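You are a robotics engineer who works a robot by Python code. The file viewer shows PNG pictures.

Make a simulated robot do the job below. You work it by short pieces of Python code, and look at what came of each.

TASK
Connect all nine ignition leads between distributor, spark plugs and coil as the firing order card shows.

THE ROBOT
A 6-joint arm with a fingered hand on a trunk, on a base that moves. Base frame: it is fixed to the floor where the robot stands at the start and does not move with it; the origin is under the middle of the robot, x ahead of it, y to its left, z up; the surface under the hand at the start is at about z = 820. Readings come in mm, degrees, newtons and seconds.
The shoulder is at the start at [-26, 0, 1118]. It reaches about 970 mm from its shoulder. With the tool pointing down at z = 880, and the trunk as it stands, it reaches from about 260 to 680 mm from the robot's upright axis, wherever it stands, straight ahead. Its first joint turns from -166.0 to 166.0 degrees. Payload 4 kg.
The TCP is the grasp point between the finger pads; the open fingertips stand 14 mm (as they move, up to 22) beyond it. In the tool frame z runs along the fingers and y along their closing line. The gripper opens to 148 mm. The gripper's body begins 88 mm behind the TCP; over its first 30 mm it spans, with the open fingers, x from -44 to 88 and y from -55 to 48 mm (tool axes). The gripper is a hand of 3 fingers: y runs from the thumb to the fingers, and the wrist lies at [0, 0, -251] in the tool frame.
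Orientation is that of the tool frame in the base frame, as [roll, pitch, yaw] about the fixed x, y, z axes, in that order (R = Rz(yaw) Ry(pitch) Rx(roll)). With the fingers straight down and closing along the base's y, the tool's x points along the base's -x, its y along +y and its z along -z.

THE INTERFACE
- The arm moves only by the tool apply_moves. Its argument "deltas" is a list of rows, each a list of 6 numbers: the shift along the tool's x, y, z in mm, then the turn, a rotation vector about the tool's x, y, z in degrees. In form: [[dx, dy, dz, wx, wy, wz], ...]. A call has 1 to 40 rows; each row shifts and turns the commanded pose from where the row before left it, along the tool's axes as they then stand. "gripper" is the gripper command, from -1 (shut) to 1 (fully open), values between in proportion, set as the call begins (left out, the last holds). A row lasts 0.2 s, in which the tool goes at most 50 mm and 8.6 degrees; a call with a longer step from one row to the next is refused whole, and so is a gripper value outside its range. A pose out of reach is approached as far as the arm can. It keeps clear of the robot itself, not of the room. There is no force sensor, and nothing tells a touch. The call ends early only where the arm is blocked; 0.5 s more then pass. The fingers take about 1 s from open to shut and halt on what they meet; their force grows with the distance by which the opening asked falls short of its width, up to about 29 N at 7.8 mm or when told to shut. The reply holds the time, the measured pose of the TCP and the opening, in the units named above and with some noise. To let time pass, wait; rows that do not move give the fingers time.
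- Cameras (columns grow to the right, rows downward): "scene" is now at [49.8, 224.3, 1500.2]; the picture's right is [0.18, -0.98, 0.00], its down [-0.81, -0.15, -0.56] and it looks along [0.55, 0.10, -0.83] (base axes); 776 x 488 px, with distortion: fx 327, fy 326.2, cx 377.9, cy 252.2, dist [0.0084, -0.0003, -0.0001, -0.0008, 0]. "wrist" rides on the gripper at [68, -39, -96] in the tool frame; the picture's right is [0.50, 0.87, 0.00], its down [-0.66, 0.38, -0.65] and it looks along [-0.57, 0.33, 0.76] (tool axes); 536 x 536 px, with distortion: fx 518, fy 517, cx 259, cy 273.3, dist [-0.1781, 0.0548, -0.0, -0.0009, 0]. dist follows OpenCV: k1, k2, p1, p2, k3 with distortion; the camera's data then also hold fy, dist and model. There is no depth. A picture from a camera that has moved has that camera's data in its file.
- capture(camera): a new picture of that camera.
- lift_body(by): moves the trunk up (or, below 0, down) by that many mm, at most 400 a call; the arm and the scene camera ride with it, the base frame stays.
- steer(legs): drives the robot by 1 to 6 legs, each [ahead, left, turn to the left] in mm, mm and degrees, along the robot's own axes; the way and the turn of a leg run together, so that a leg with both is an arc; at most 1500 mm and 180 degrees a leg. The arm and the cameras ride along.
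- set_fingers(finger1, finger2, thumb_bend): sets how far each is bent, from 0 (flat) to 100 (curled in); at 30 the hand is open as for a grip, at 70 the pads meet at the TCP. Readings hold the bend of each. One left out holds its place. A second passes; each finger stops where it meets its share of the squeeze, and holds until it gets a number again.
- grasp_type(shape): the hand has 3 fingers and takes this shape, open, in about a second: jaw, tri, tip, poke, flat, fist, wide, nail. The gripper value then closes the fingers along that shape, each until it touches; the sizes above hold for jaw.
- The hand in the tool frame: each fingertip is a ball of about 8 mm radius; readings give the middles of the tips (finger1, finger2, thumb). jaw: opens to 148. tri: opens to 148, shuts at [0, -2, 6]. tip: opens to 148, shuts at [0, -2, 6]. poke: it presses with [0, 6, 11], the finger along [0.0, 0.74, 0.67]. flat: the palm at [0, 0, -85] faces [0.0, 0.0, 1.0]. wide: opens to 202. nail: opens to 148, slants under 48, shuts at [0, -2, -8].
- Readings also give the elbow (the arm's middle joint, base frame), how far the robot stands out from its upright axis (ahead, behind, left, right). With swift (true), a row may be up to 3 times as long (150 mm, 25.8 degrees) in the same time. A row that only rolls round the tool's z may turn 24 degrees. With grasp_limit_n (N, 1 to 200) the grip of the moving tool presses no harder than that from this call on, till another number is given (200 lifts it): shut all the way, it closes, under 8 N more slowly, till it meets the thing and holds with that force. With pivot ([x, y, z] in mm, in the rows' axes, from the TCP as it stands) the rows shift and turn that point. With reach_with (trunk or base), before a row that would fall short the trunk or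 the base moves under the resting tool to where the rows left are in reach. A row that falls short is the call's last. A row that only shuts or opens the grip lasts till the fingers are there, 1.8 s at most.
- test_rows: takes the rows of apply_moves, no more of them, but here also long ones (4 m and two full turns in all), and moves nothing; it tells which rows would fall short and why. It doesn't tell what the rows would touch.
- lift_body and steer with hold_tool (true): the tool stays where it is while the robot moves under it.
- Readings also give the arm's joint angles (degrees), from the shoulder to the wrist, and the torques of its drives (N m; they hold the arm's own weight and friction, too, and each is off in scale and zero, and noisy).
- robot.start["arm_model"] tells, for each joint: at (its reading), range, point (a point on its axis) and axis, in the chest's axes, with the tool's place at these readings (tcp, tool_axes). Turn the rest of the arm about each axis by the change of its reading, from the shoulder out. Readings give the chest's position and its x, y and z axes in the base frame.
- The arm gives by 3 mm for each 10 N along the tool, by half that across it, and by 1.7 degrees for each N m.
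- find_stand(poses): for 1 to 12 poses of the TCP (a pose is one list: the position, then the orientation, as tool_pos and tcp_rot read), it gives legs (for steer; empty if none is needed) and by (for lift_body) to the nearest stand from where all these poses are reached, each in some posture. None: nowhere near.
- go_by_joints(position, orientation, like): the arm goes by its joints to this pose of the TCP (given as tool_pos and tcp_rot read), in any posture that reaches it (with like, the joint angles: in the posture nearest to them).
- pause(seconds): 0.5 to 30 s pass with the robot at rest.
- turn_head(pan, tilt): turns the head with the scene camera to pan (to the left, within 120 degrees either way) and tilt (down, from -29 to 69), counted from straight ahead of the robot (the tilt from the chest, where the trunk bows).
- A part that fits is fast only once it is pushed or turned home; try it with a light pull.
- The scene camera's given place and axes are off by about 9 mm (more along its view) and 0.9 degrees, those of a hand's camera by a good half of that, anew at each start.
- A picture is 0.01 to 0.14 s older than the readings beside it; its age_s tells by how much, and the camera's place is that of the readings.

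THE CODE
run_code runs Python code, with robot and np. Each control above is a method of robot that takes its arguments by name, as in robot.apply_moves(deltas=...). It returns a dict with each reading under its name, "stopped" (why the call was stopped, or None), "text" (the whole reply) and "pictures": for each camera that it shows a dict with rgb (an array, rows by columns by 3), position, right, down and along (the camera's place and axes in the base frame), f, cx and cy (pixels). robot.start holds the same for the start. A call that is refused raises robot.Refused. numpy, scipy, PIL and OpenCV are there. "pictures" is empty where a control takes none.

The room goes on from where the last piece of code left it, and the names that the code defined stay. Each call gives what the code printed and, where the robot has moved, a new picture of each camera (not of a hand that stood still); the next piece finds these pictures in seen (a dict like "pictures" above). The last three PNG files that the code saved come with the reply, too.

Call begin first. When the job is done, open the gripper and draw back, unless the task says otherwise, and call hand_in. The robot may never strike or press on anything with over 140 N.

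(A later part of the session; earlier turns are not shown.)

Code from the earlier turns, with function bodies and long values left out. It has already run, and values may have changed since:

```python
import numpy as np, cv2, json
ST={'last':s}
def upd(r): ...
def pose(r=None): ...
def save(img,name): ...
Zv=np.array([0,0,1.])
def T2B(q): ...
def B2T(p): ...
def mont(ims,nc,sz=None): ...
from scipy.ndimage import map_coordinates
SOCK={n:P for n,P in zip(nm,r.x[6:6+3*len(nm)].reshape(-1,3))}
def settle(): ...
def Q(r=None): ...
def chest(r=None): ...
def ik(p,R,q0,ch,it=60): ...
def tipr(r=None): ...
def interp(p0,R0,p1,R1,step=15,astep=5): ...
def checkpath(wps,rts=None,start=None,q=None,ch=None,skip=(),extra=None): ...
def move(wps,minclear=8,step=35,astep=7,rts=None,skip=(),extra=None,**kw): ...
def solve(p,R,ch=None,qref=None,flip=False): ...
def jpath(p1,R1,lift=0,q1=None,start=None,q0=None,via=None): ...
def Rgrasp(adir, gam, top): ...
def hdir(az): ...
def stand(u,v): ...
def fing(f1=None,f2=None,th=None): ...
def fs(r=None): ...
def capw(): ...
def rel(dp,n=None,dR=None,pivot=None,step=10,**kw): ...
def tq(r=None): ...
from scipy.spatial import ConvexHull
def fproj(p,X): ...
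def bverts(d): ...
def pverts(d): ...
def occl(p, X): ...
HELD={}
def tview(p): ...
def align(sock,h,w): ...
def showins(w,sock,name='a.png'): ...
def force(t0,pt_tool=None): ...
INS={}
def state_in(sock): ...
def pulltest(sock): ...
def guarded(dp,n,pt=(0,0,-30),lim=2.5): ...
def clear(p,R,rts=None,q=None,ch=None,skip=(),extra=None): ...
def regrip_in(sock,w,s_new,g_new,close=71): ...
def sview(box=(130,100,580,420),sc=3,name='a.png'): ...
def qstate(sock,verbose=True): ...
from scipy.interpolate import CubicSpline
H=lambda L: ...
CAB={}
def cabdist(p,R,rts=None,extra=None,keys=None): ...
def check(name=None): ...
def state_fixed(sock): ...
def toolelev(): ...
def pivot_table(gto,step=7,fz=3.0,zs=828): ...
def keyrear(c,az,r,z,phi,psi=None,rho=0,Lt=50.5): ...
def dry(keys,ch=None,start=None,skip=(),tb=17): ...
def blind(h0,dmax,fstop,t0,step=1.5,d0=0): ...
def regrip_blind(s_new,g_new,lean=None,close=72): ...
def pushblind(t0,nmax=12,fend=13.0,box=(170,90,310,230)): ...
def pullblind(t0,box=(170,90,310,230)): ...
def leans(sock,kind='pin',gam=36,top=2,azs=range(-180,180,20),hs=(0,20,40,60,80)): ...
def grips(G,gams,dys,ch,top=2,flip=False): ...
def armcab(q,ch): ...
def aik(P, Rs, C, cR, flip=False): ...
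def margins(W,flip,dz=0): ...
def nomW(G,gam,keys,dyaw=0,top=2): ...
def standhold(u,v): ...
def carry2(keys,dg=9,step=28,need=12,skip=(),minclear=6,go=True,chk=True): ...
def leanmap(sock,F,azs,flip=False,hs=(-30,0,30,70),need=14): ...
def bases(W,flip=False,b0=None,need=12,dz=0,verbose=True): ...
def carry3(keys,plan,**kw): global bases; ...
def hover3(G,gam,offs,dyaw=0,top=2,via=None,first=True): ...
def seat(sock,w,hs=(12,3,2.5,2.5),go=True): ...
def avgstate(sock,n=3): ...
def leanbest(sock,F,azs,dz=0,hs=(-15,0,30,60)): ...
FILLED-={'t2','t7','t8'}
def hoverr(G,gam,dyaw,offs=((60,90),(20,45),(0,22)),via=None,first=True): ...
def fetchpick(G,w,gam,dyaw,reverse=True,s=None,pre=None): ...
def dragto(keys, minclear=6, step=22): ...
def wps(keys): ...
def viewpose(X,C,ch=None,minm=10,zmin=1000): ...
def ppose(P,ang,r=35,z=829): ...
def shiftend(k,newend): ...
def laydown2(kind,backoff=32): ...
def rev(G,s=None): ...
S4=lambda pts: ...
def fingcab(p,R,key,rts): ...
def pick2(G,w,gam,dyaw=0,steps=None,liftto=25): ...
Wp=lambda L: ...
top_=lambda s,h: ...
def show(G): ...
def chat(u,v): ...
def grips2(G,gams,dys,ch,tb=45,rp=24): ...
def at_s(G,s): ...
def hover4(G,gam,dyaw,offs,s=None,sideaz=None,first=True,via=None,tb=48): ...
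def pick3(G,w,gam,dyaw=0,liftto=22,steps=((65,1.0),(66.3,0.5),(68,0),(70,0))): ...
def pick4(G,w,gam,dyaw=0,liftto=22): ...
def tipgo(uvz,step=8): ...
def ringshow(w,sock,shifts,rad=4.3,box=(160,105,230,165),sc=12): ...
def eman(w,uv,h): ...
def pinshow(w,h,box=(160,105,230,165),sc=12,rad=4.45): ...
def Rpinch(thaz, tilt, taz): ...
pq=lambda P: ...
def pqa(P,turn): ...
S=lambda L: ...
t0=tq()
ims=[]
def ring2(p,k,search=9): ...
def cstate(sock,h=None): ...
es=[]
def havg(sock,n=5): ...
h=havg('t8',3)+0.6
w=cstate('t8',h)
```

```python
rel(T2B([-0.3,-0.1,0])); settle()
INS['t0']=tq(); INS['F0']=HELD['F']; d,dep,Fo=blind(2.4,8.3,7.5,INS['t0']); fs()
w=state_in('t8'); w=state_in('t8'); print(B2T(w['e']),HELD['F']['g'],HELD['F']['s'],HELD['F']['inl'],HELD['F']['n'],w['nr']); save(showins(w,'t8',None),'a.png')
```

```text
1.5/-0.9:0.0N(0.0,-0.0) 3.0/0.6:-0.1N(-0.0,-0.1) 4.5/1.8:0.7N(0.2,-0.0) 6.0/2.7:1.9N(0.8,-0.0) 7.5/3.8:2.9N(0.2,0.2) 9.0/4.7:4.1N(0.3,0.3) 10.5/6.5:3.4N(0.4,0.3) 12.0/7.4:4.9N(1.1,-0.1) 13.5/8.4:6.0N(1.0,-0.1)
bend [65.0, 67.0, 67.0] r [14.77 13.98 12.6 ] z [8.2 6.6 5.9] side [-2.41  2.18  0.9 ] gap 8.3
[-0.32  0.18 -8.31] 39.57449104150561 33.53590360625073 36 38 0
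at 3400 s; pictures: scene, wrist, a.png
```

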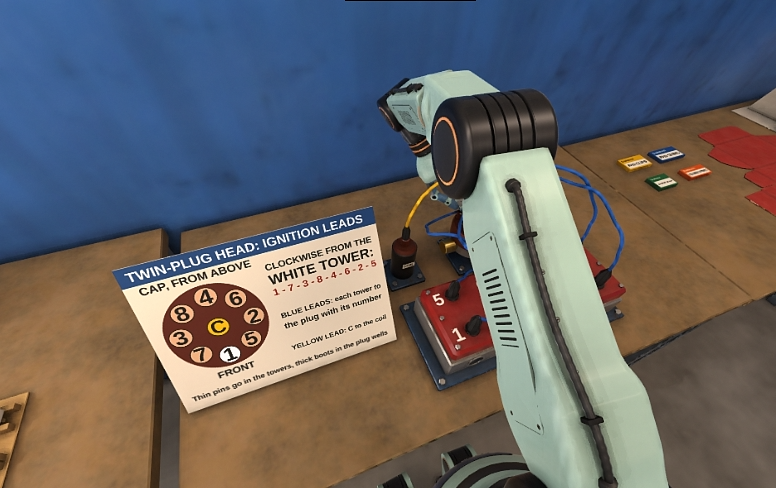

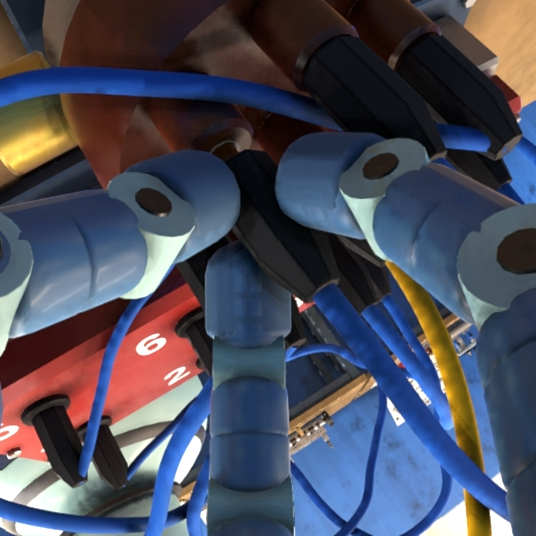

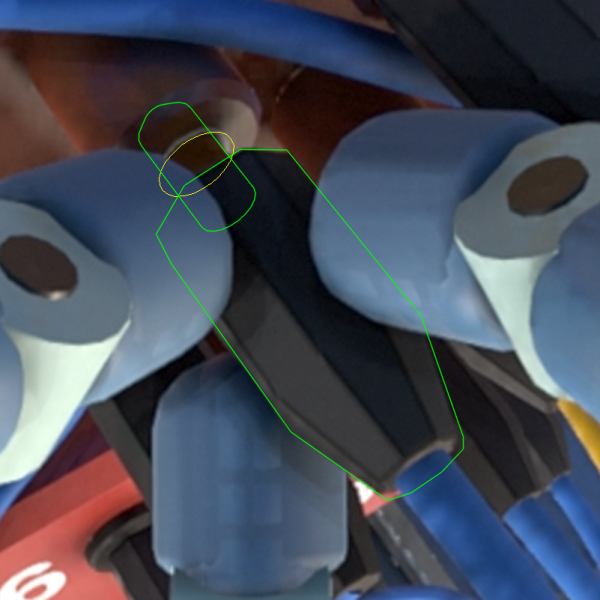

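```python
rel([0,0,-1.2]); settle(); print(force(INS['t0'])); w=state_in('t8'); print(B2T(w['e']))
Fo=force(INS['t0']); rel([0,0,float(np.clip((Fo[2]-1.5)/2.4,0,3))]); settle(); print(force(INS['t0']))
w=state_in('t8'); print(B2T(w['e']),HELD['F']['g'],HELD['F']['s'])
fing(None,None,64); settle()
w=regrip_in('t8',w,38,35,close=72)
save(showins(w,'t8',None),'a.png')
```

```text
[1.64 0.15 7.06]
[-0.3   0.26 -8.3 ]
[1.9  0.07 3.28]
[-0.11 -0.34 -7.98] 39.06877343964994 34.56465980543668
shift [3.94 0.58 2.39] (0.0, 'in_t3', 9)
bend [66.0, 66.0, 64.0] r [14.91 15.   18.8 ] z [8.3 7.7 5.8] side [-1.57  2.42 -0.3 ] gap 13.1
e [ 0.44  0.05 -8.65] g 34.3 s 38.5 37 40 F [-0.33 -0.46  5.64]
at 3408 s; pictures: scene, wrist, a.png
```

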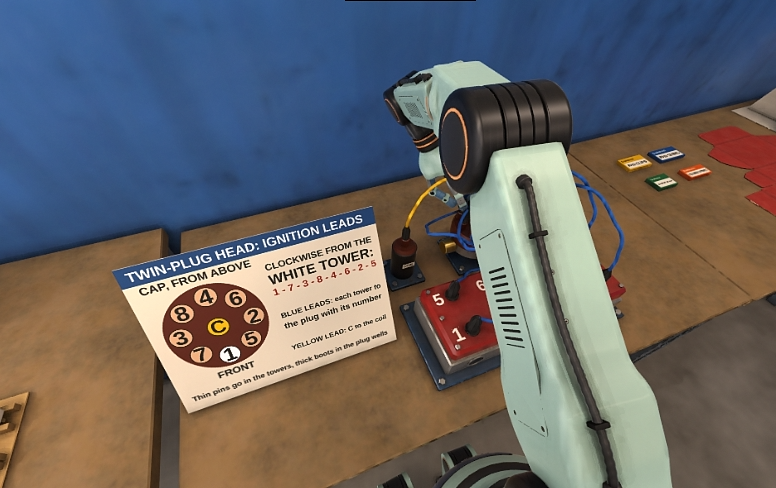

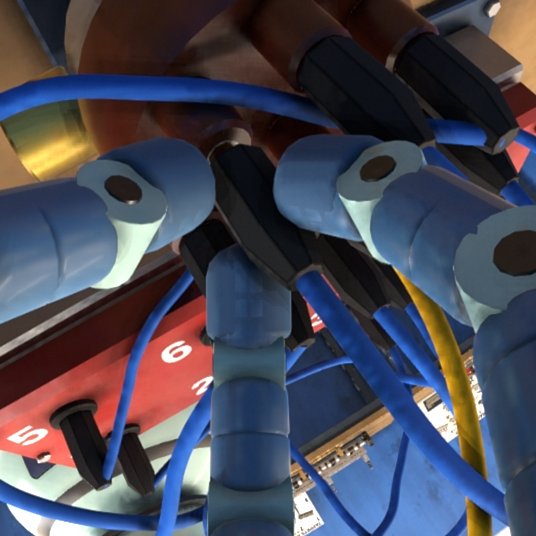

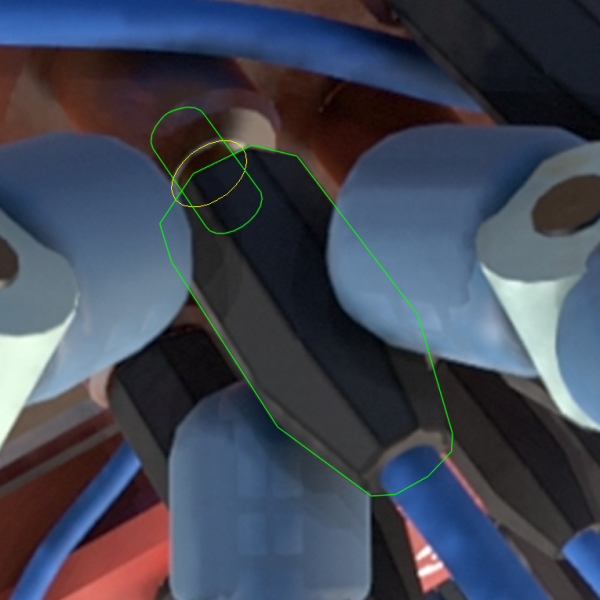

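```python
ck=pushblind(INS['t0'],nmax=10); w=state_in('t8'); w=state_in('t8'); print(ck,B2T(w['e']),HELD['F']['g'],HELD['F']['s'],HELD['F']['inl'],HELD['F']['n']); save(showins(w,'t8',None),'a.png')
```

```text
6.8 9.2 11.2 12.9 10.7 CLICK 10.2 13.0 [-0.77 -0.3  13.02]
bend [65.0, 65.0, 64.0] r [14.46 15.39 18.8 ] z [8.2 7.9 5.8] side [-0.96  1.15 -0.3 ] gap 14.0
True [  0.61   0.3  -16.37] 35.4530586563115 37.497748313267536 39 45
at 3415 s; pictures: scene, wrist, b.png, a.png
```

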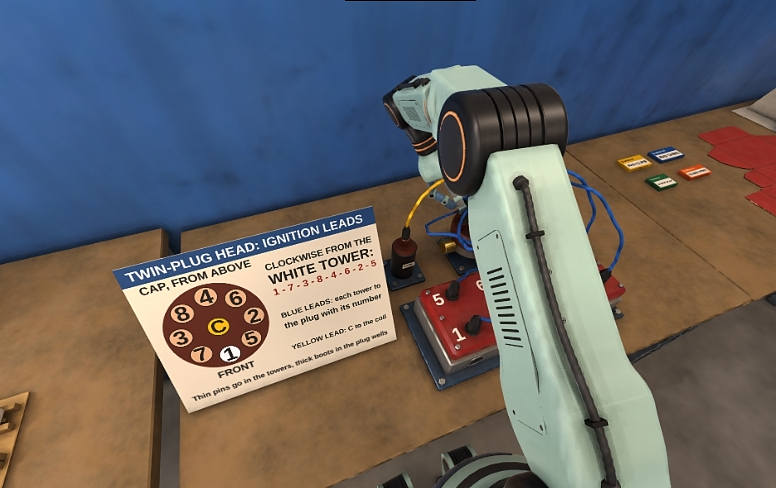

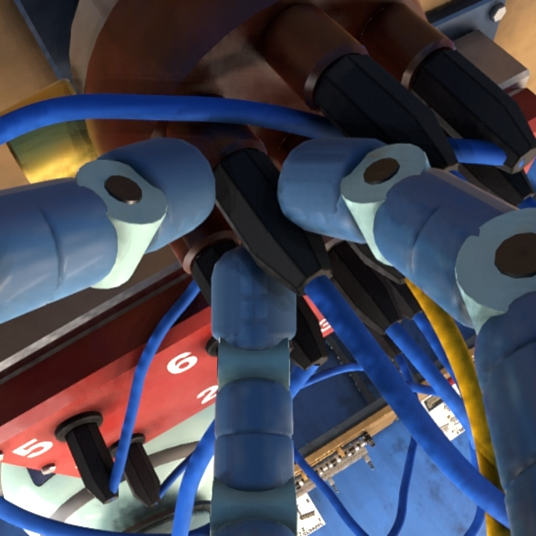

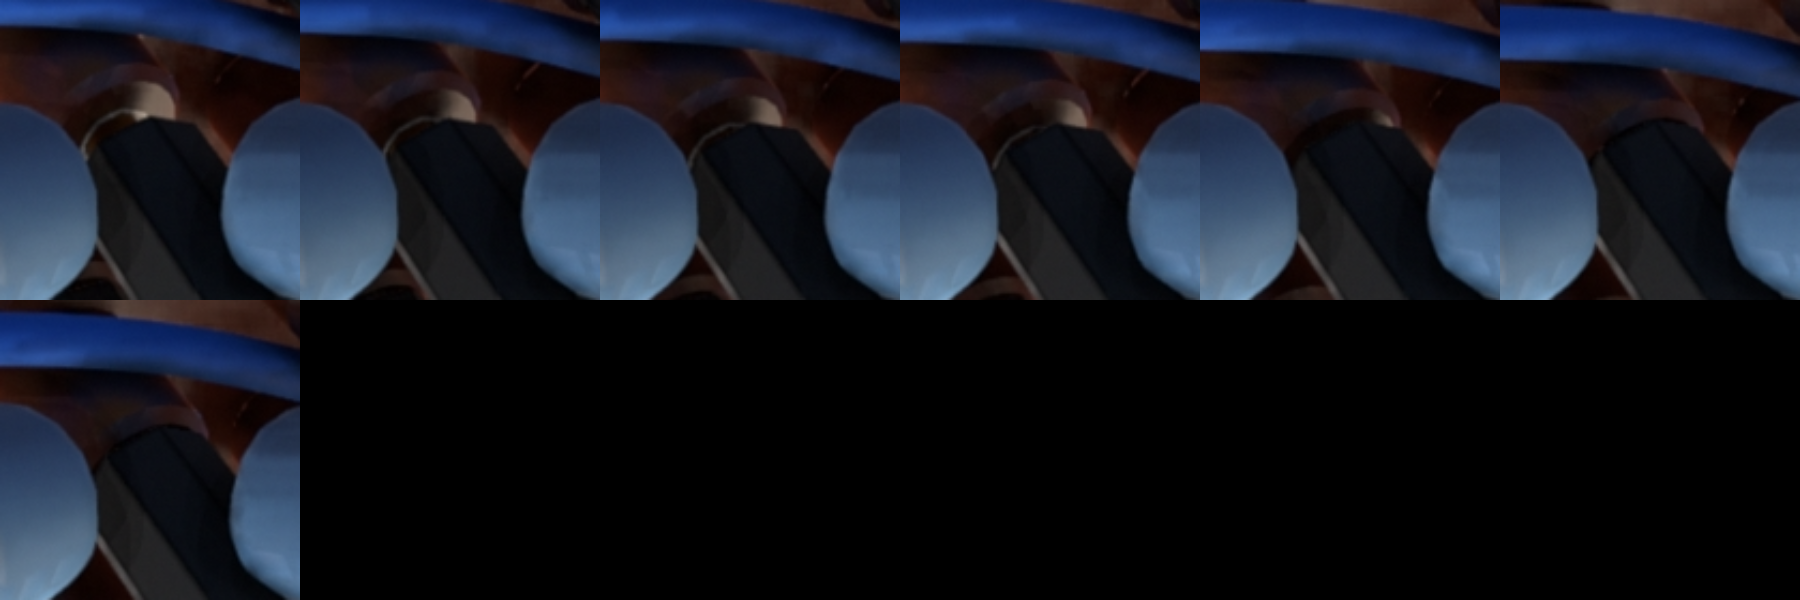

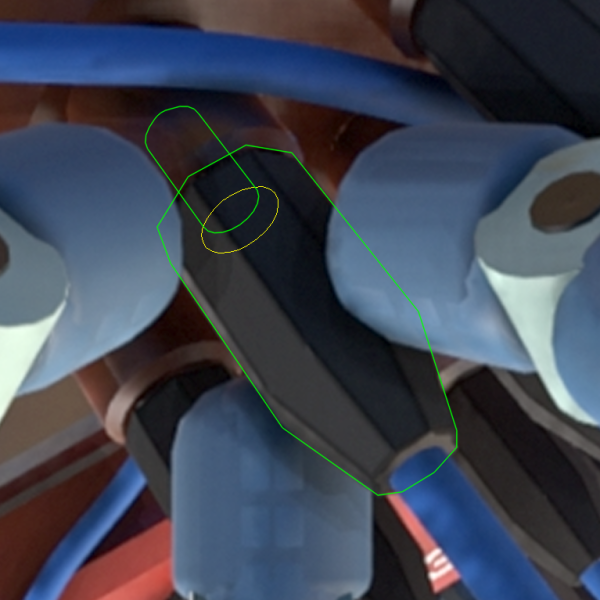

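```python
rel([0,0,-0.8]); settle(); print(force(INS['t0']))
ok=pulltest('t8')
if ok:
    rel([0,0,1.2]); fing(63.6,63.6,64); settle(); FILLED.add('t8'); HELD.pop('F',None); fs()
    g=guarded(Zv*24,4,lim=3.5); print(g)
    p,R=pose(); print(B2T(p),Q())
    for dp in (-R[:,2]*30+Zv*4,-R[:,2]*70):
        print(checkpath([(p+dp,R)]))
```

```text
[-0.34 -0.64 14.37]
pull 15.9:7.6N 15.1:2.9N 15.6:-2.2N 15.6:-3.4N 15.2:-4.1N holds | now 15.0:3.3N
bend [63.0, 63.0, 64.0] r [20.66 20.38 18.8 ] z [6.  6.6 5.8] side [ 0.19  0.1  -0.3 ] gap 19.6
True
[ 646.62  219.84 1005.2 ] [  9.3  44.6  61.  -27.4  87.7 130.2]
{'ok': True, 'qm': 22.0, 'clear': (15.1, 'in_t8', 16), 'q': array([  8.12,  45.07,  55.2 , -27.08,  92.96, 128.85]), 'dq': np.float64(2.1)}
{'ok': True, 'qm': 15.2, 'clear': (17.9, 'in_t8', 16), 'q': array([  6.5 ,  47.24,  46.13, -27.09,  99.84, 127.12]), 'dq': np.float64(3.6)}
at 3428 s; pictures: scene, wrist
```

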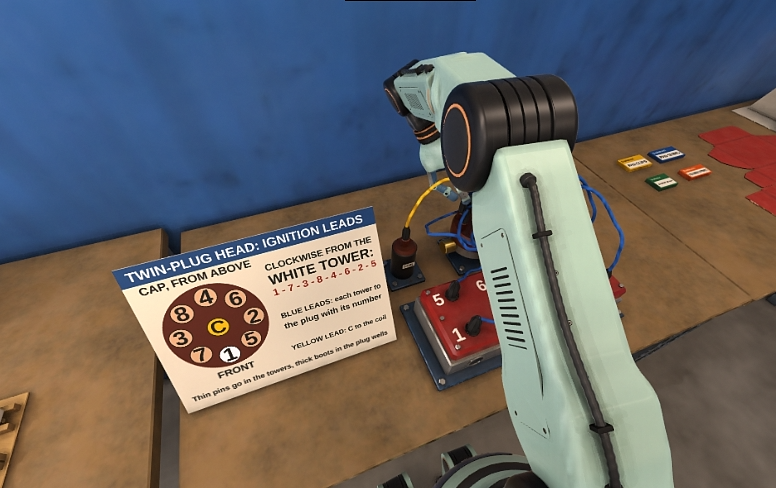

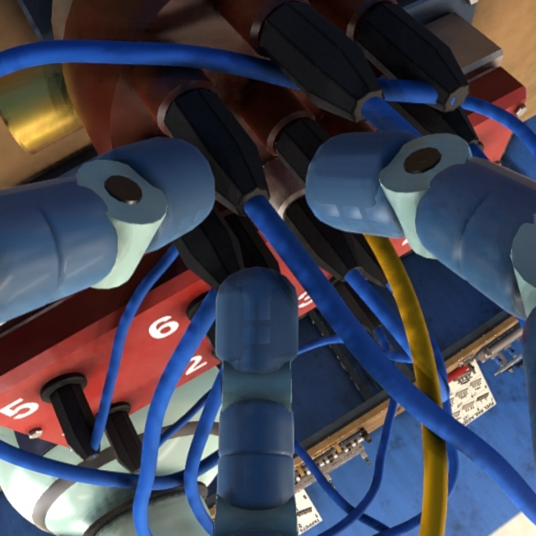

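```python
p,R=pose(); g=guarded(-R[:,2]*30+Zv*4,3,lim=3.5); print(g)
if g: g=guarded(-R[:,2]*35+T2B([10,5,0]),3,lim=4); print(g)
fing(50,50,50); settle(); v1=capw(); print(B2T(pose()[0]),Q()); save(cv2.resize(v1['rgb'],None,fx=2,fy=2,interpolation=cv2.INTER_CUBIC),'b.png')
```

```text
True
True
[ 679.88  251.03 1061.9 ] [  6.2  48.9  43.1 -27.2 101.3 126.7]
at 3438 s; pictures: scene, wrist, b.png
```

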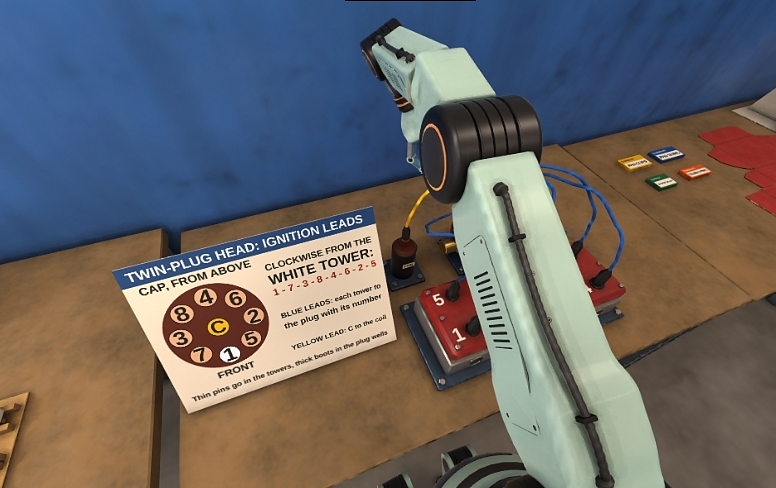

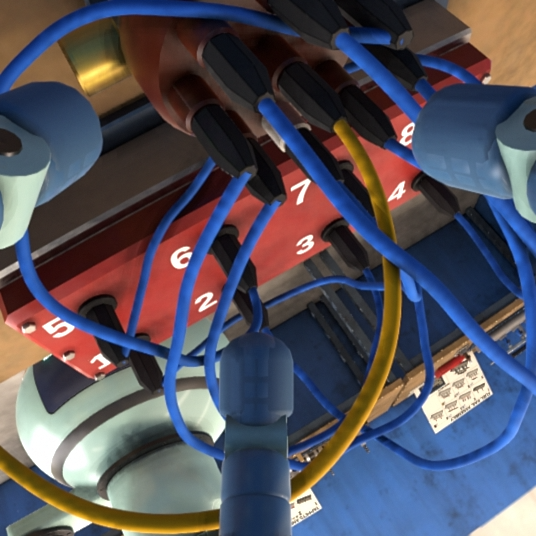

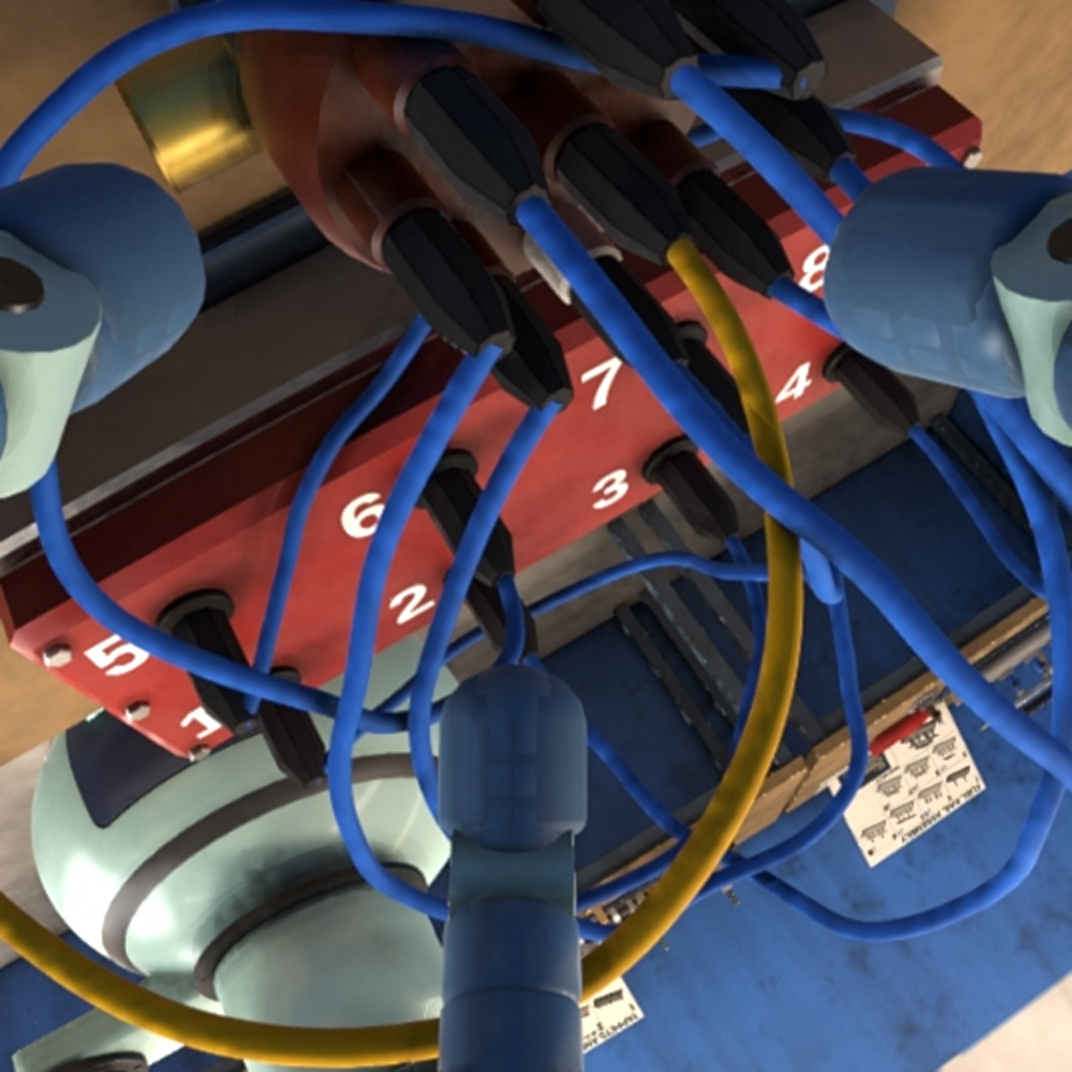

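```python
CAB[8]=np.array([T2B(x) for x in CubicSpline(np.linspace(0,1,7),[(455,31,968),(470,38,1055),(510,65,1120),(560,105,1135),(605,155,1105),(630,195,1045),(638,211,990)])(np.linspace(0,1,90))])
def safefly(p,R,via=None,need=25):
    Wj=jpath(p,R,via=via); q=Q(); out=[]; p0,R0=pose()
    for a,b in Wj:
        for x,y in interp(p0,R0,a,b): q,_=ik(x,y,q,chest()); out.append((min(cabdist(x,y).values())[0],armcab(q,chest())[0]))
        p0,R0=a,b
    print('cables',np.min(out,0),out[0]); assert np.min(out)>=min(need,min(out[0])-2)
    move(Wj,step=25); settle()
R2=Rgrasp((hdir(45),-Zv),80,2)
safefly(T2B([745,235,1090]),R2,via=[T2B([710,250,1075])])
standhold(122,250)
o=viewpose((610,180,960),(740,20,1110),zmin=1000)
for x in o[:4]: print(round(x[0]),B2T(x[1]),x[3].round(0),clear(x[1],x[2],None,x[3],chest()),min(cabdist(x[1],x[2]).values()),armcab(x[3],chest()))
```

```text
cables [ 29 130] (29, 130)
   base [120. 253.] tool moved [-0.9  3.7 -1.4] None
18 [ 678.76   95.38 1034.4 ] [ 22.  38.  63.  18.  80. 135.] (42.0, 'in_t6', 8) (29, 9) (103, '8')
21 [ 679.51   96.09 1034.51] [ 26.  37.  68.  28.  77. 117.] (41.4, 'in_t6', 8) (30, 9) (101, '8')
23 [ 677.91   94.79 1034.51] [ 19.  42.  55.   9.  87. 152.] (42.1, 'in_t6', 8) (29, 8) (99, '8')
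30 [ 680.11   96.88 1034.83] [29. 38. 69. 38. 78. 99.] (40.6, 'in_t6', 8) (32, 8) (95, '8')
at 3444 s; pictures: scene, wrist
```

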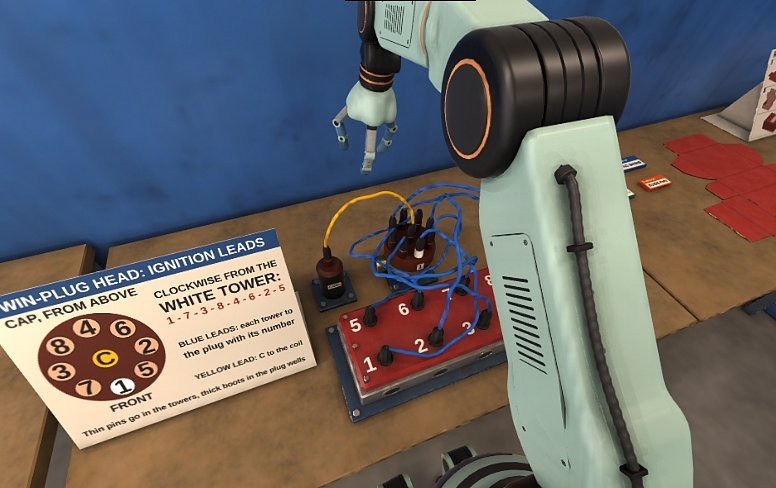

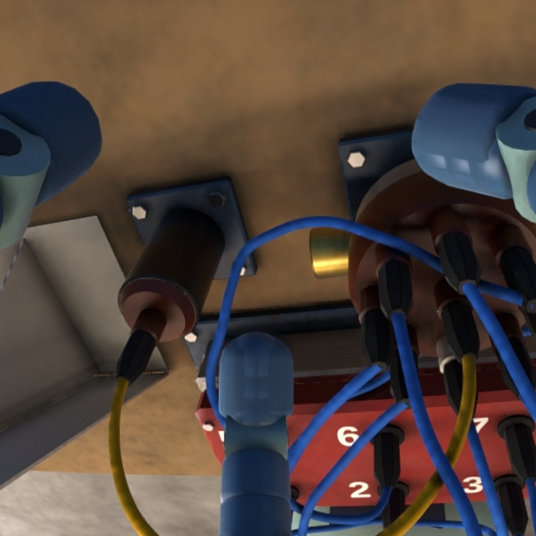

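```python
def look(X,C,zmin=980,via=None,need=25):
    o=viewpose(X,C,zmin=zmin); rts=tipr()
    o=[x for x in o if min(cabdist(x[1],x[2],rts).values())[0]>need+8 and armcab(x[3],chest())[0]>need+8 and clear(x[1],x[2],rts,x[3],chest())[0]>20]
    print([(round(x[0]),B2T(x[1]).round(0).tolist()) for x in o[:3]]); safefly(o[0][1],o[0][2],via=via,need=need); return capw()
def zoomat(w,keys,half=42,sc=4,cols=5,name='b.png'):
    ims=[]
    for k in keys:
        c_=fproj(w,(SOCK[k]+Zv*6)[None])[0].round().astype(int); pad=np.pad(w['rgb'],((200,200),(200,200),(0,0)))
        if (c_<-100).any() or (c_>640).any(): continue
        im=pad[c_[1]+200-half:c_[1]+200+half,c_[0]+200-half:c_[0]+200+half]; im=(255*(im/255.)**0.6).astype(np.uint8); im=cv2.resize(im,None,fx=sc,fy=sc,interpolation=cv2.INTER_CUBIC).copy(); cv2.putText(im,k,(5,22),0,0.8,(255,255,0),2); ims.append(im)
    save(mont(ims,cols,(2*half*sc,2*half*sc)),name)
fing(40,40,40)
v2=look((608,178,958),(750,-10,1075),via=[T2B([750,130,1070])]); TW=['t1','t7','t3','t8','t4','t6','t2','t5','tC','coil']; zoomat(v2,TW)
```

```text
[(40, [687.0, 79.0, 1018.0]), (50, [687.0, 79.0, 1018.0])]
cables [34 64] (64, 154)
at 3449 s; pictures: scene, wrist, b.png
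```

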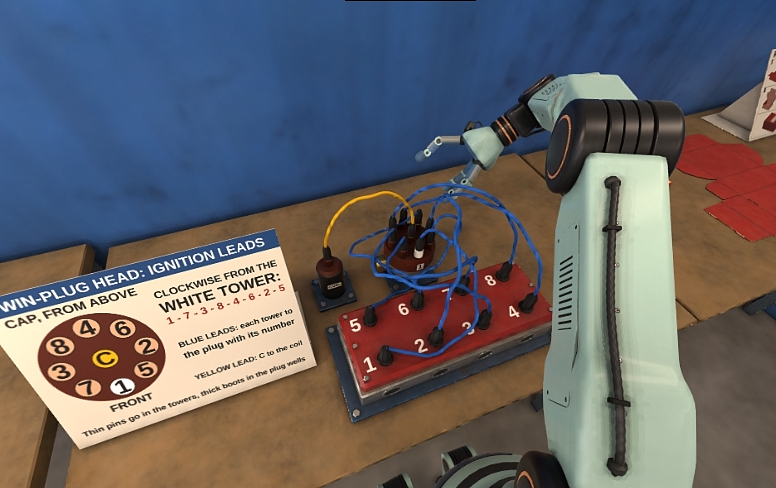

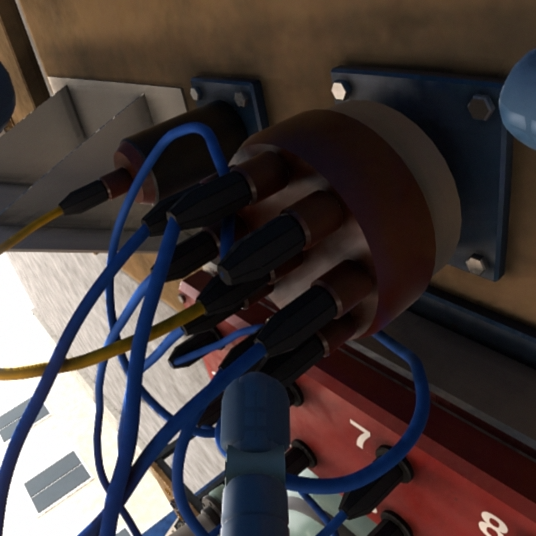

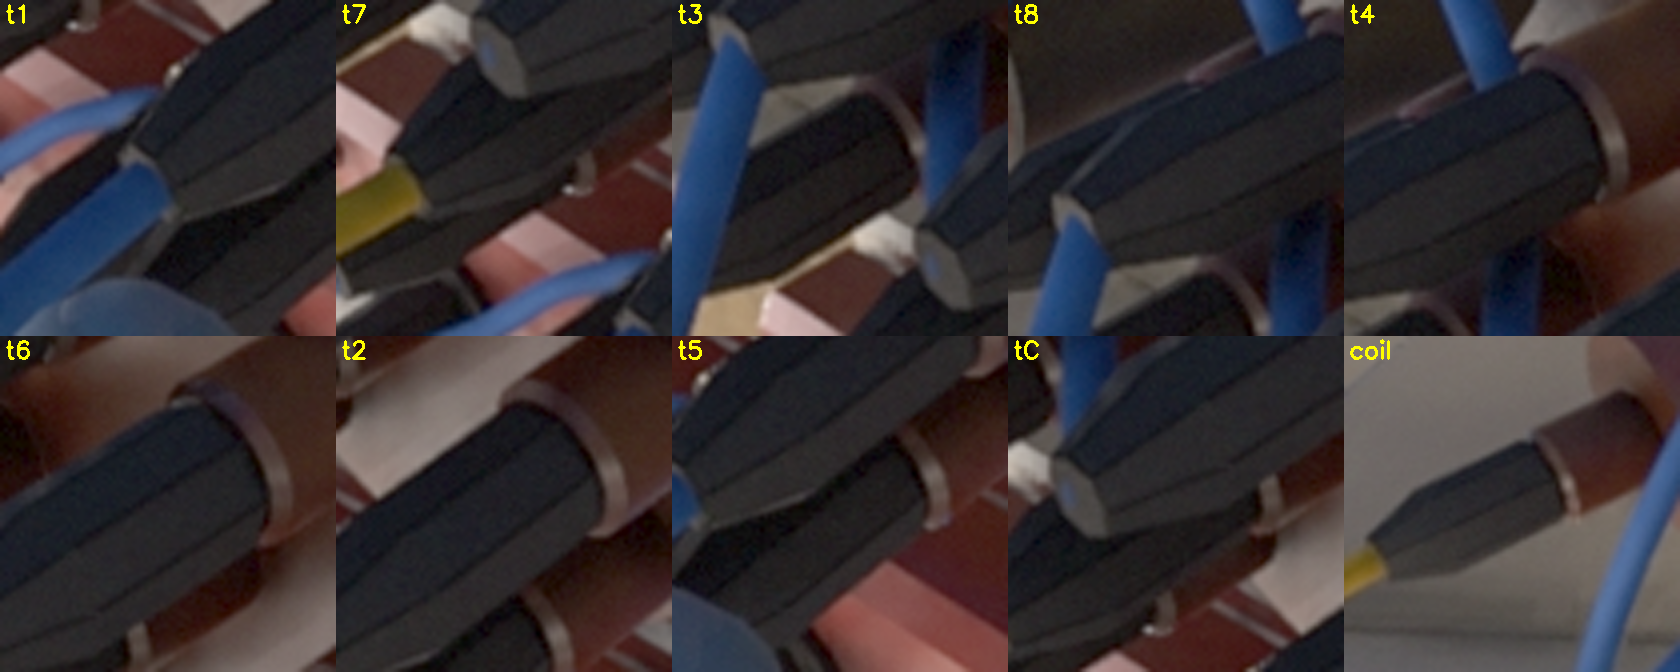

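```python
p,R=pose(); safefly(p+T2B([20,-130,70]),R)
standhold(60,20)
v3=look((540,190,955),(500,-170,1090),via=[T2B([620,-120,1080])]); WL=['w%d'%i for i in range(1,9)]; zoomat(v3,['t1','t5','t7','t2']+WL,half=32,sc=5,cols=6)
```

```text
Traceback (most recent call last):
  File "code419", line 1, in <module>
    p,R=pose(); safefly(p+T2B([20,-130,70]),R)
                ~~~~~~~^^^^^^^^^^^^^^^^^^^^^^^
  File "code417", line 3, in safefly
    Wj=jpath(p,R,via=via); q=Q(); out=[]; p0,R0=pose()
  File "code21", line 19, in jpath
    if not so: raise Unsafe('no ik')
               ^^^^^^^^^^^^^^^^^^^^^
Unsafe: no ik
at 3449 s; pictures: none, as the robot has not moved
```

```python
p,R=pose(); print(Q()); print(checkpath([(p+T2B([15,-15,25]),R)]))
for v in (200,120,40,0):
    so=solve(p,R,chat(120,v)); print(v,so[0].round(0) if so else None, armcab(so[0],chat(120,v)) if so else None)
```

```text
[33.3 50.6 56.5 48.  92.1 91.6]
{'ok': True, 'qm': 17.2, 'clear': (47.5, 'in_t2', 8), 'q': array([33.84, 54.23, 45.04, 48.39, 97.78, 97.2 ]), 'dq': np.float64(4.2)}
200 [29. 45. 67. 49. 86. 91.] (88, '8')
120 [22. 39. 77. 52. 78. 91.] (111, '8')
40 [15. 35. 85. 55. 71. 92.] (129, '8')
0 [11. 34. 87. 57. 68. 93.] (136, '8')
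at 3449 s; pictures: none, as the robot has not moved
```

```python
rel(T2B([12,-15,20])); standhold(118,0)
p,R=pose(); safefly(p+T2B([-10,-150,50]),R)
standhold(50,-50)
v3=look((530,190,955),(500,-190,1090),via=[T2B([610,-130,1090])]); WL=['w%d'%i for i in range(1,9)]; zoomat(v3,['t1','t5','t7','t2']+WL,half=32,sc=5,cols=6)
```

```text
base [121.   3.] tool moved [ 1.2 10.6 -0.6] None
cables [ 58 155] (58, 155)
   base [ 48. -43.] tool moved [ 0.5 -0.  -0.2] None
[(59, [509.0, -76.0, 1045.0]), (67, [510.0, -76.0, 1045.0]), (74, [511.0, -76.0, 1046.0])]
cables [ 54 237] (159, 242)
at 3465 s; pictures: scene, wrist, b.png
```

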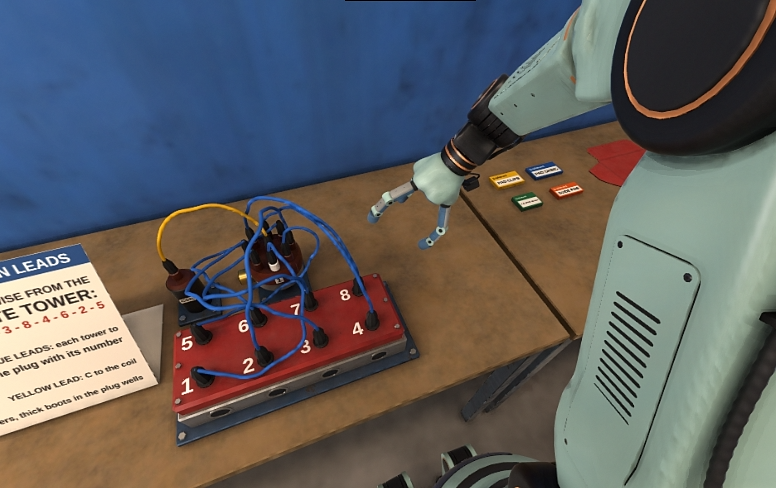

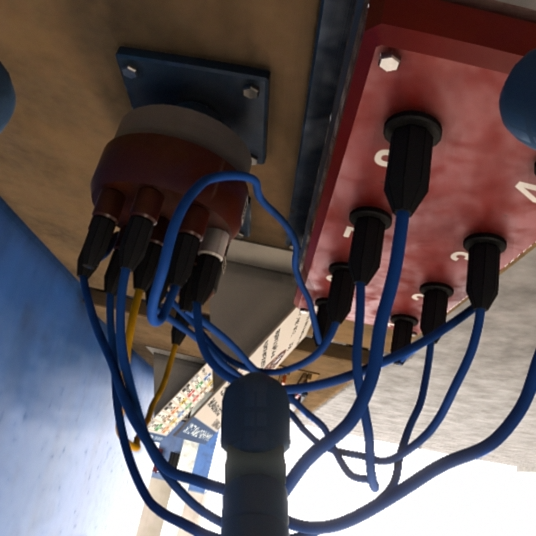

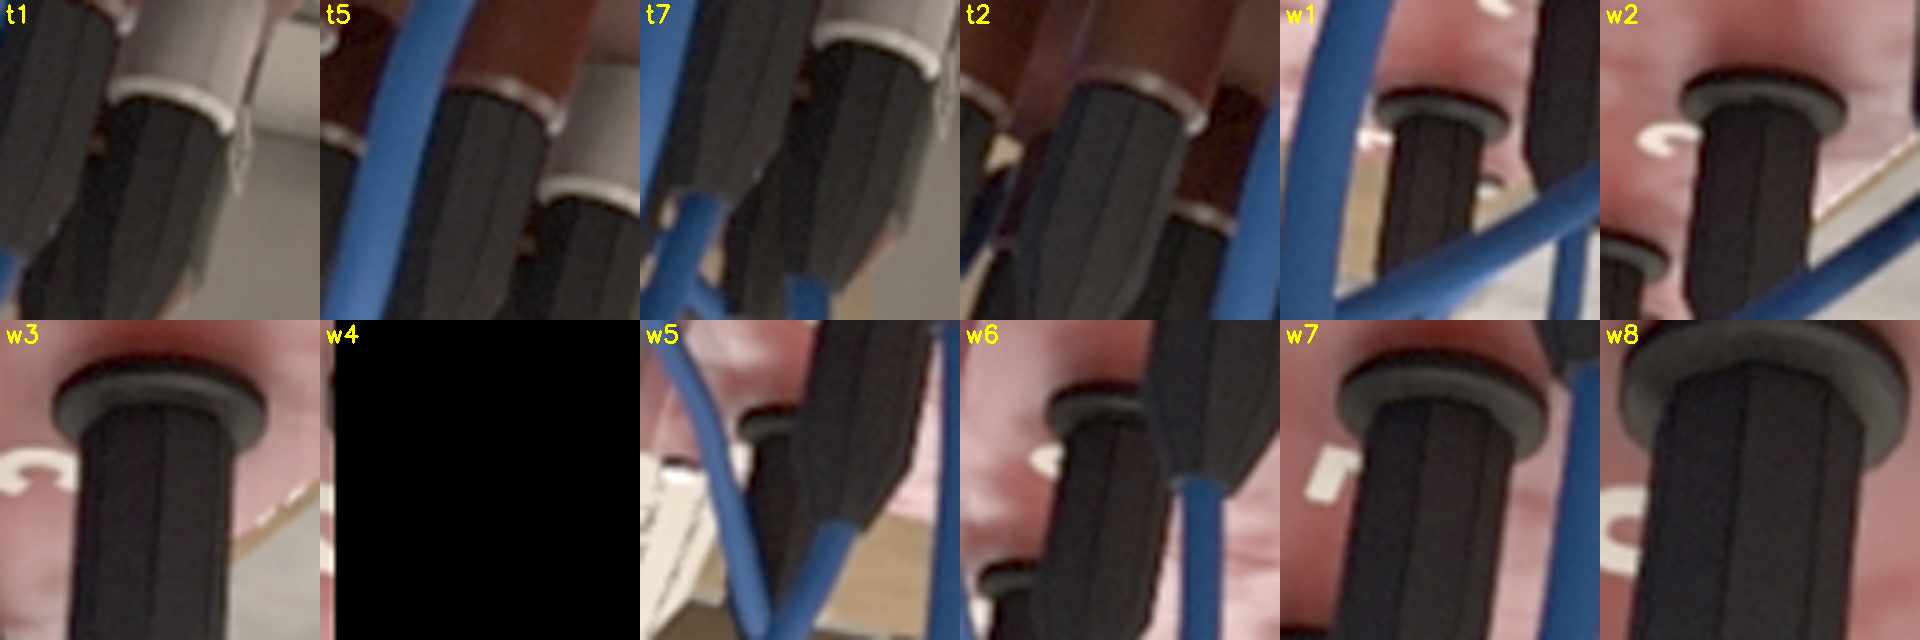

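```python
p,R=pose(); safefly(p+T2B([-40,-60,20]),R); standhold(-80,-50)
v4=look((450,190,945),(250,-130,1110),via=[T2B([400,-130,1080])]); zoomat(v4,['t1','t7','t5','coil']+WL,half=26,sc=6,cols=6)
```

```text
cables [ 62 249] (62, 249)
   base [-79. -53.] tool moved [-0.2  1.5  0.1] None
[(269, [307.0, -32.0, 1062.0]), (277, [307.0, -32.0, 1061.0]), (285, [306.0, -32.0, 1060.0])]
cables [ 52 264] (111, 304)
at 3478 s; pictures: scene, wrist, b.png
```

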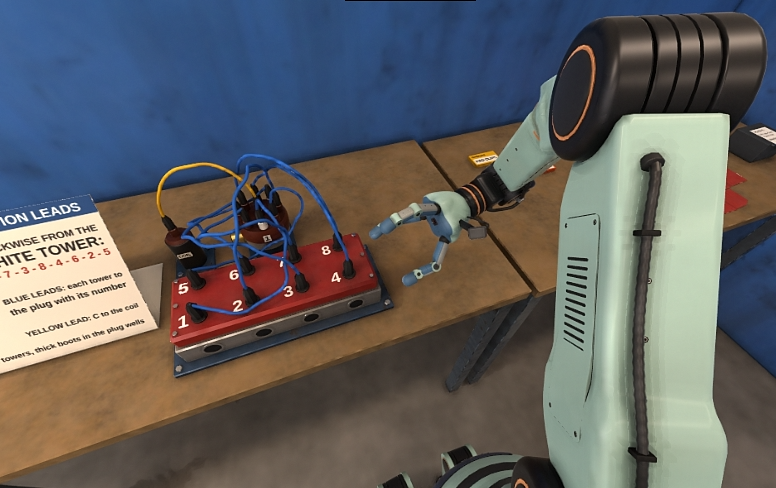

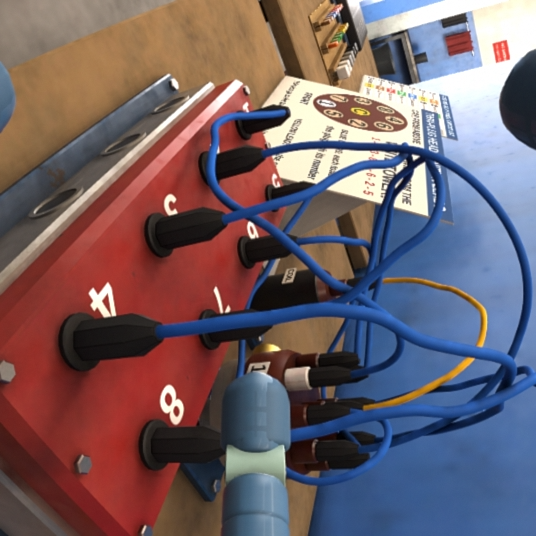

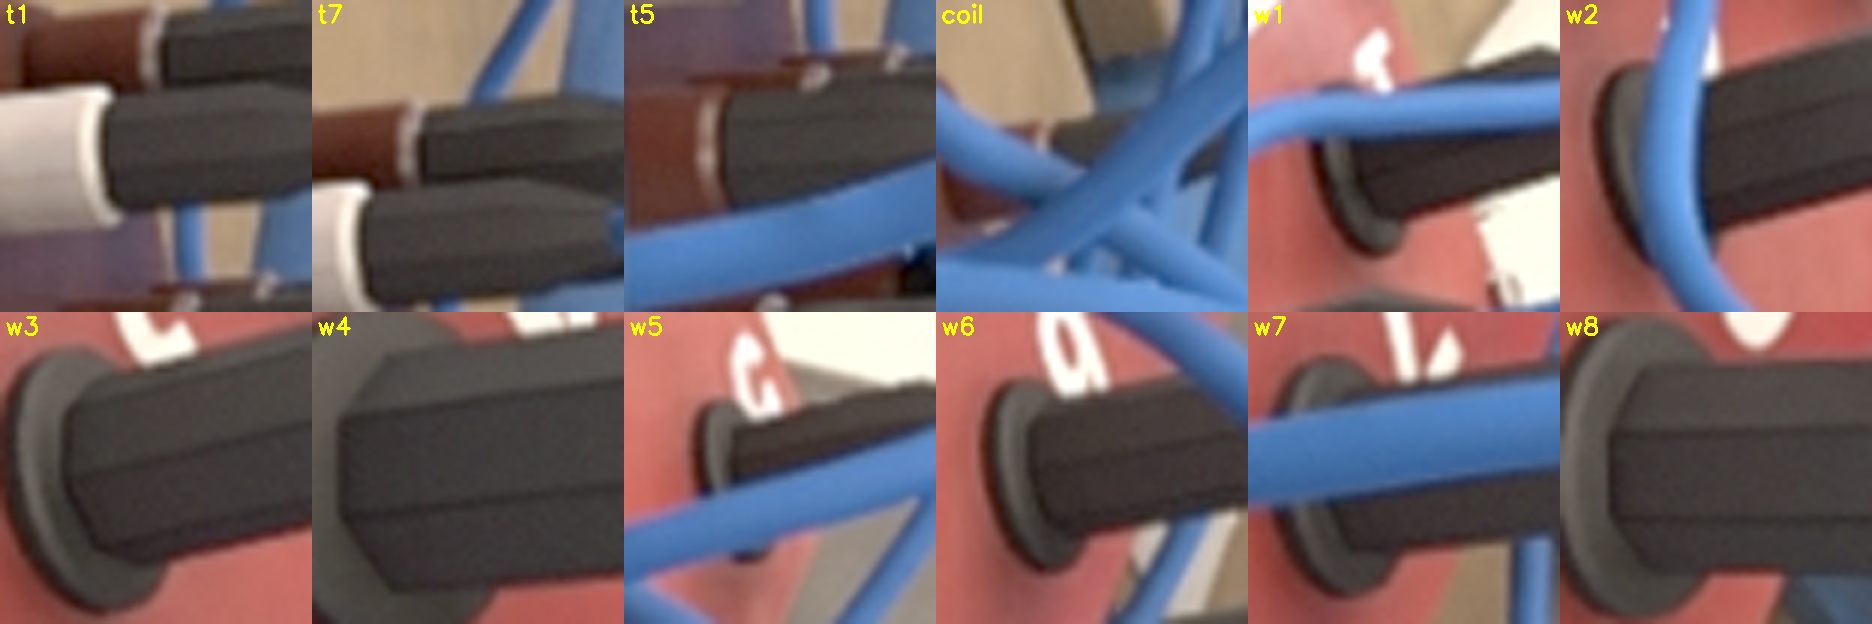

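```python
p,R=pose(); safefly(p+T2B([30,-110,70]),R)
r=upd(robot.apply_moves(deltas=[[0,0,0,0,0,0]]*5,gripper=1)); stand(-140,-50)
upd(robot.pause(seconds=6)); print(B2T(pose()[0]),ST['last']['finger_gap'],min(cabdist(*pose()).values()),clear(*pose()))
s_=sview((110,120,430,380),4,'a.png')
```

```text
Traceback (most recent call last):
  File "code423", line 1, in <module>
    p,R=pose(); safefly(p+T2B([30,-110,70]),R)
                ~~~~~~~^^^^^^^^^^^^^^^^^^^^^^^
  File "code417", line 3, in safefly
    Wj=jpath(p,R,via=via); q=Q(); out=[]; p0,R0=pose()
  File "code21", line 19, in jpath
    if not so: raise Unsafe('no ik')
               ^^^^^^^^^^^^^^^^^^^^^
Unsafe: no ik
at 3478 s; pictures: none, as the robot has not moved
```

```python
p,R=pose(); print(Q(),checkpath([(p+Zv*60,R)]))
c_=checkpath([(p+Zv*60,R)])
if c_['ok'] and c_['clear'][0]>20 and c_['qm']>6: move([(p+Zv*60,R)],step=20)
stand(-230,-53)
r=upd(robot.apply_moves(deltas=[[0,0,0,0,0,0]]*5,gripper=1))
upd(robot.pause(seconds=6)); print(B2T(pose()[0]),ST['last']['finger_gap'],min(cabdist(*pose()).values()),clear(*pose()))
s_=sview((110,90,430,350),4,'a.png')
```

```text
[  26.5   34.   104.2   56.3  101.5 -100.1] {'ok': True, 'qm': 9.2, 'clear': (86.0, 'in_w4', 8), 'q': array([ 26.94,  27.67, 103.22,  57.34, 105.77, -94.11]), 'dq': np.float64(1.6)}
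base (array([-232.68,  -55.36]), 0.5999999999999996) None
[ 154.39  -30.64 1121.7 ] 147.8 (163, 8) (180.4, 'in_w4', 8)
at 3488 s; pictures: scene, wrist, a.png
```

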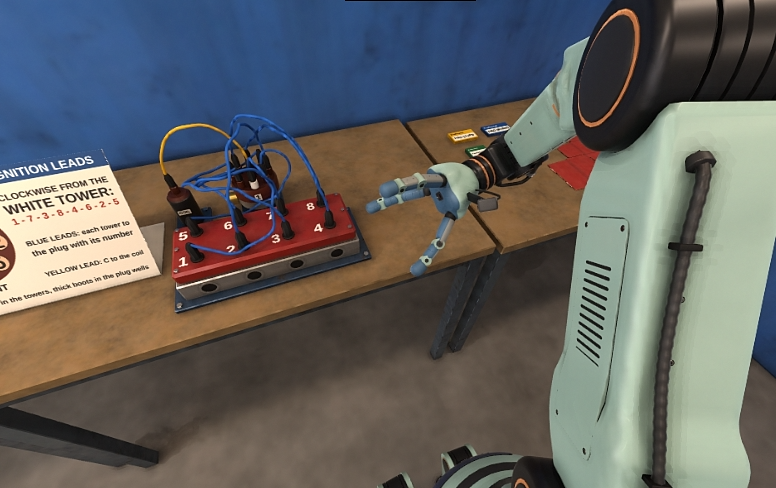

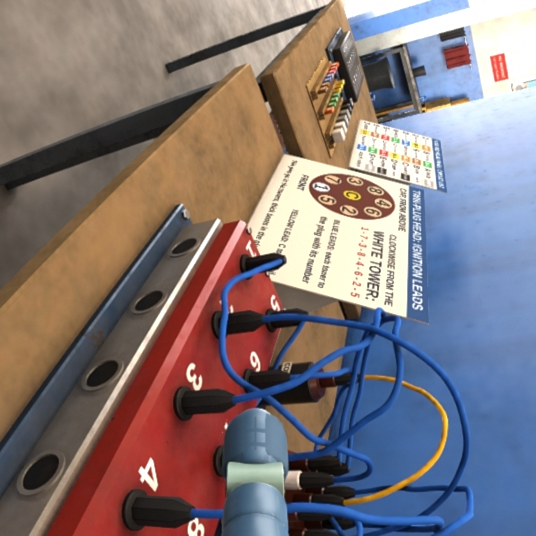

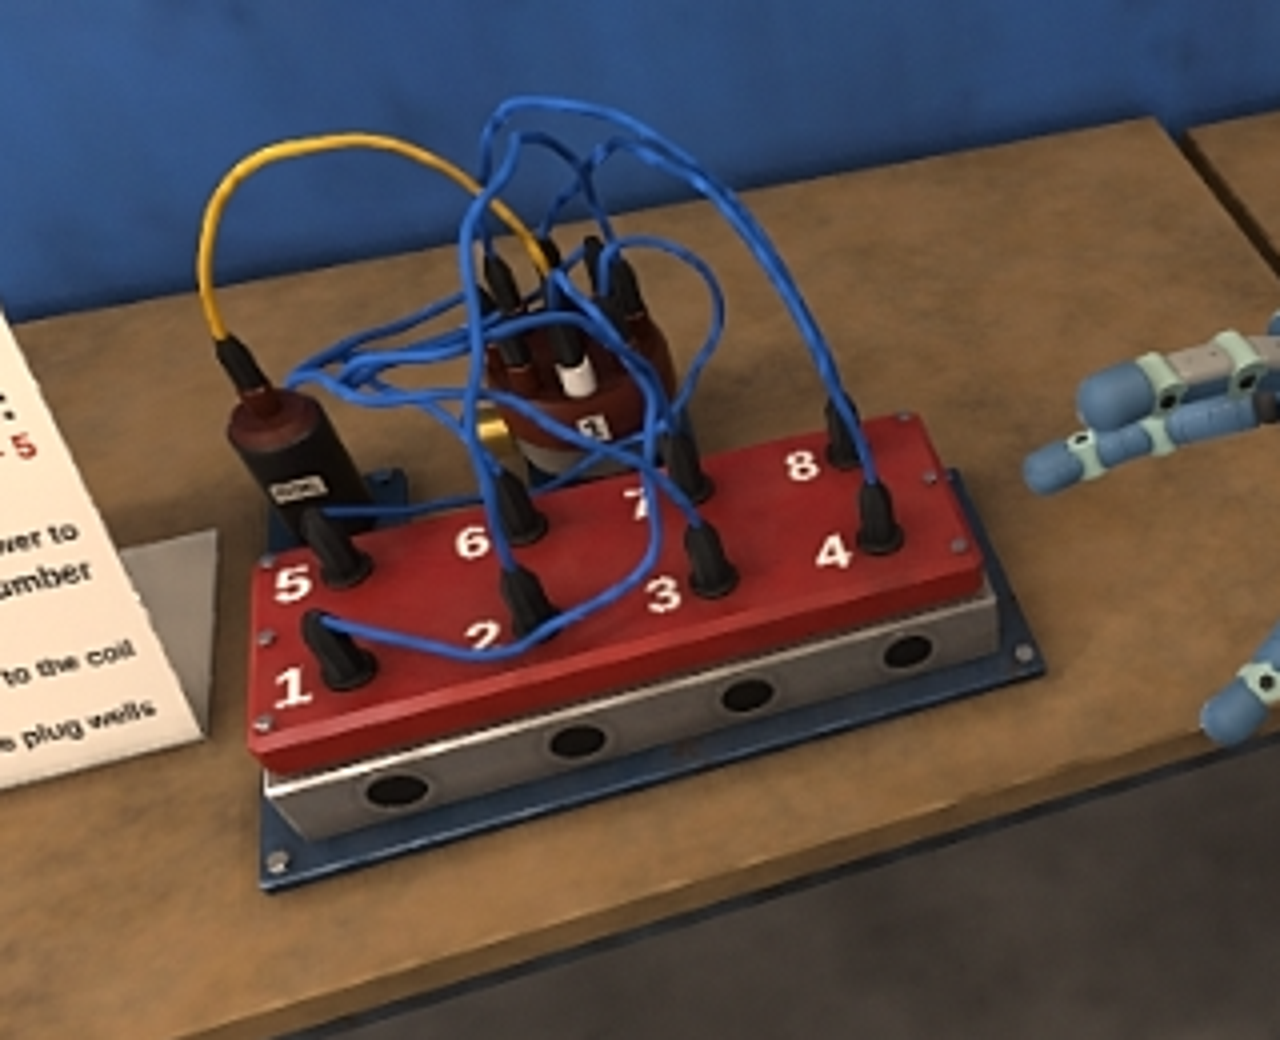

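Request:
hand_in()

```text
Handed in.
```

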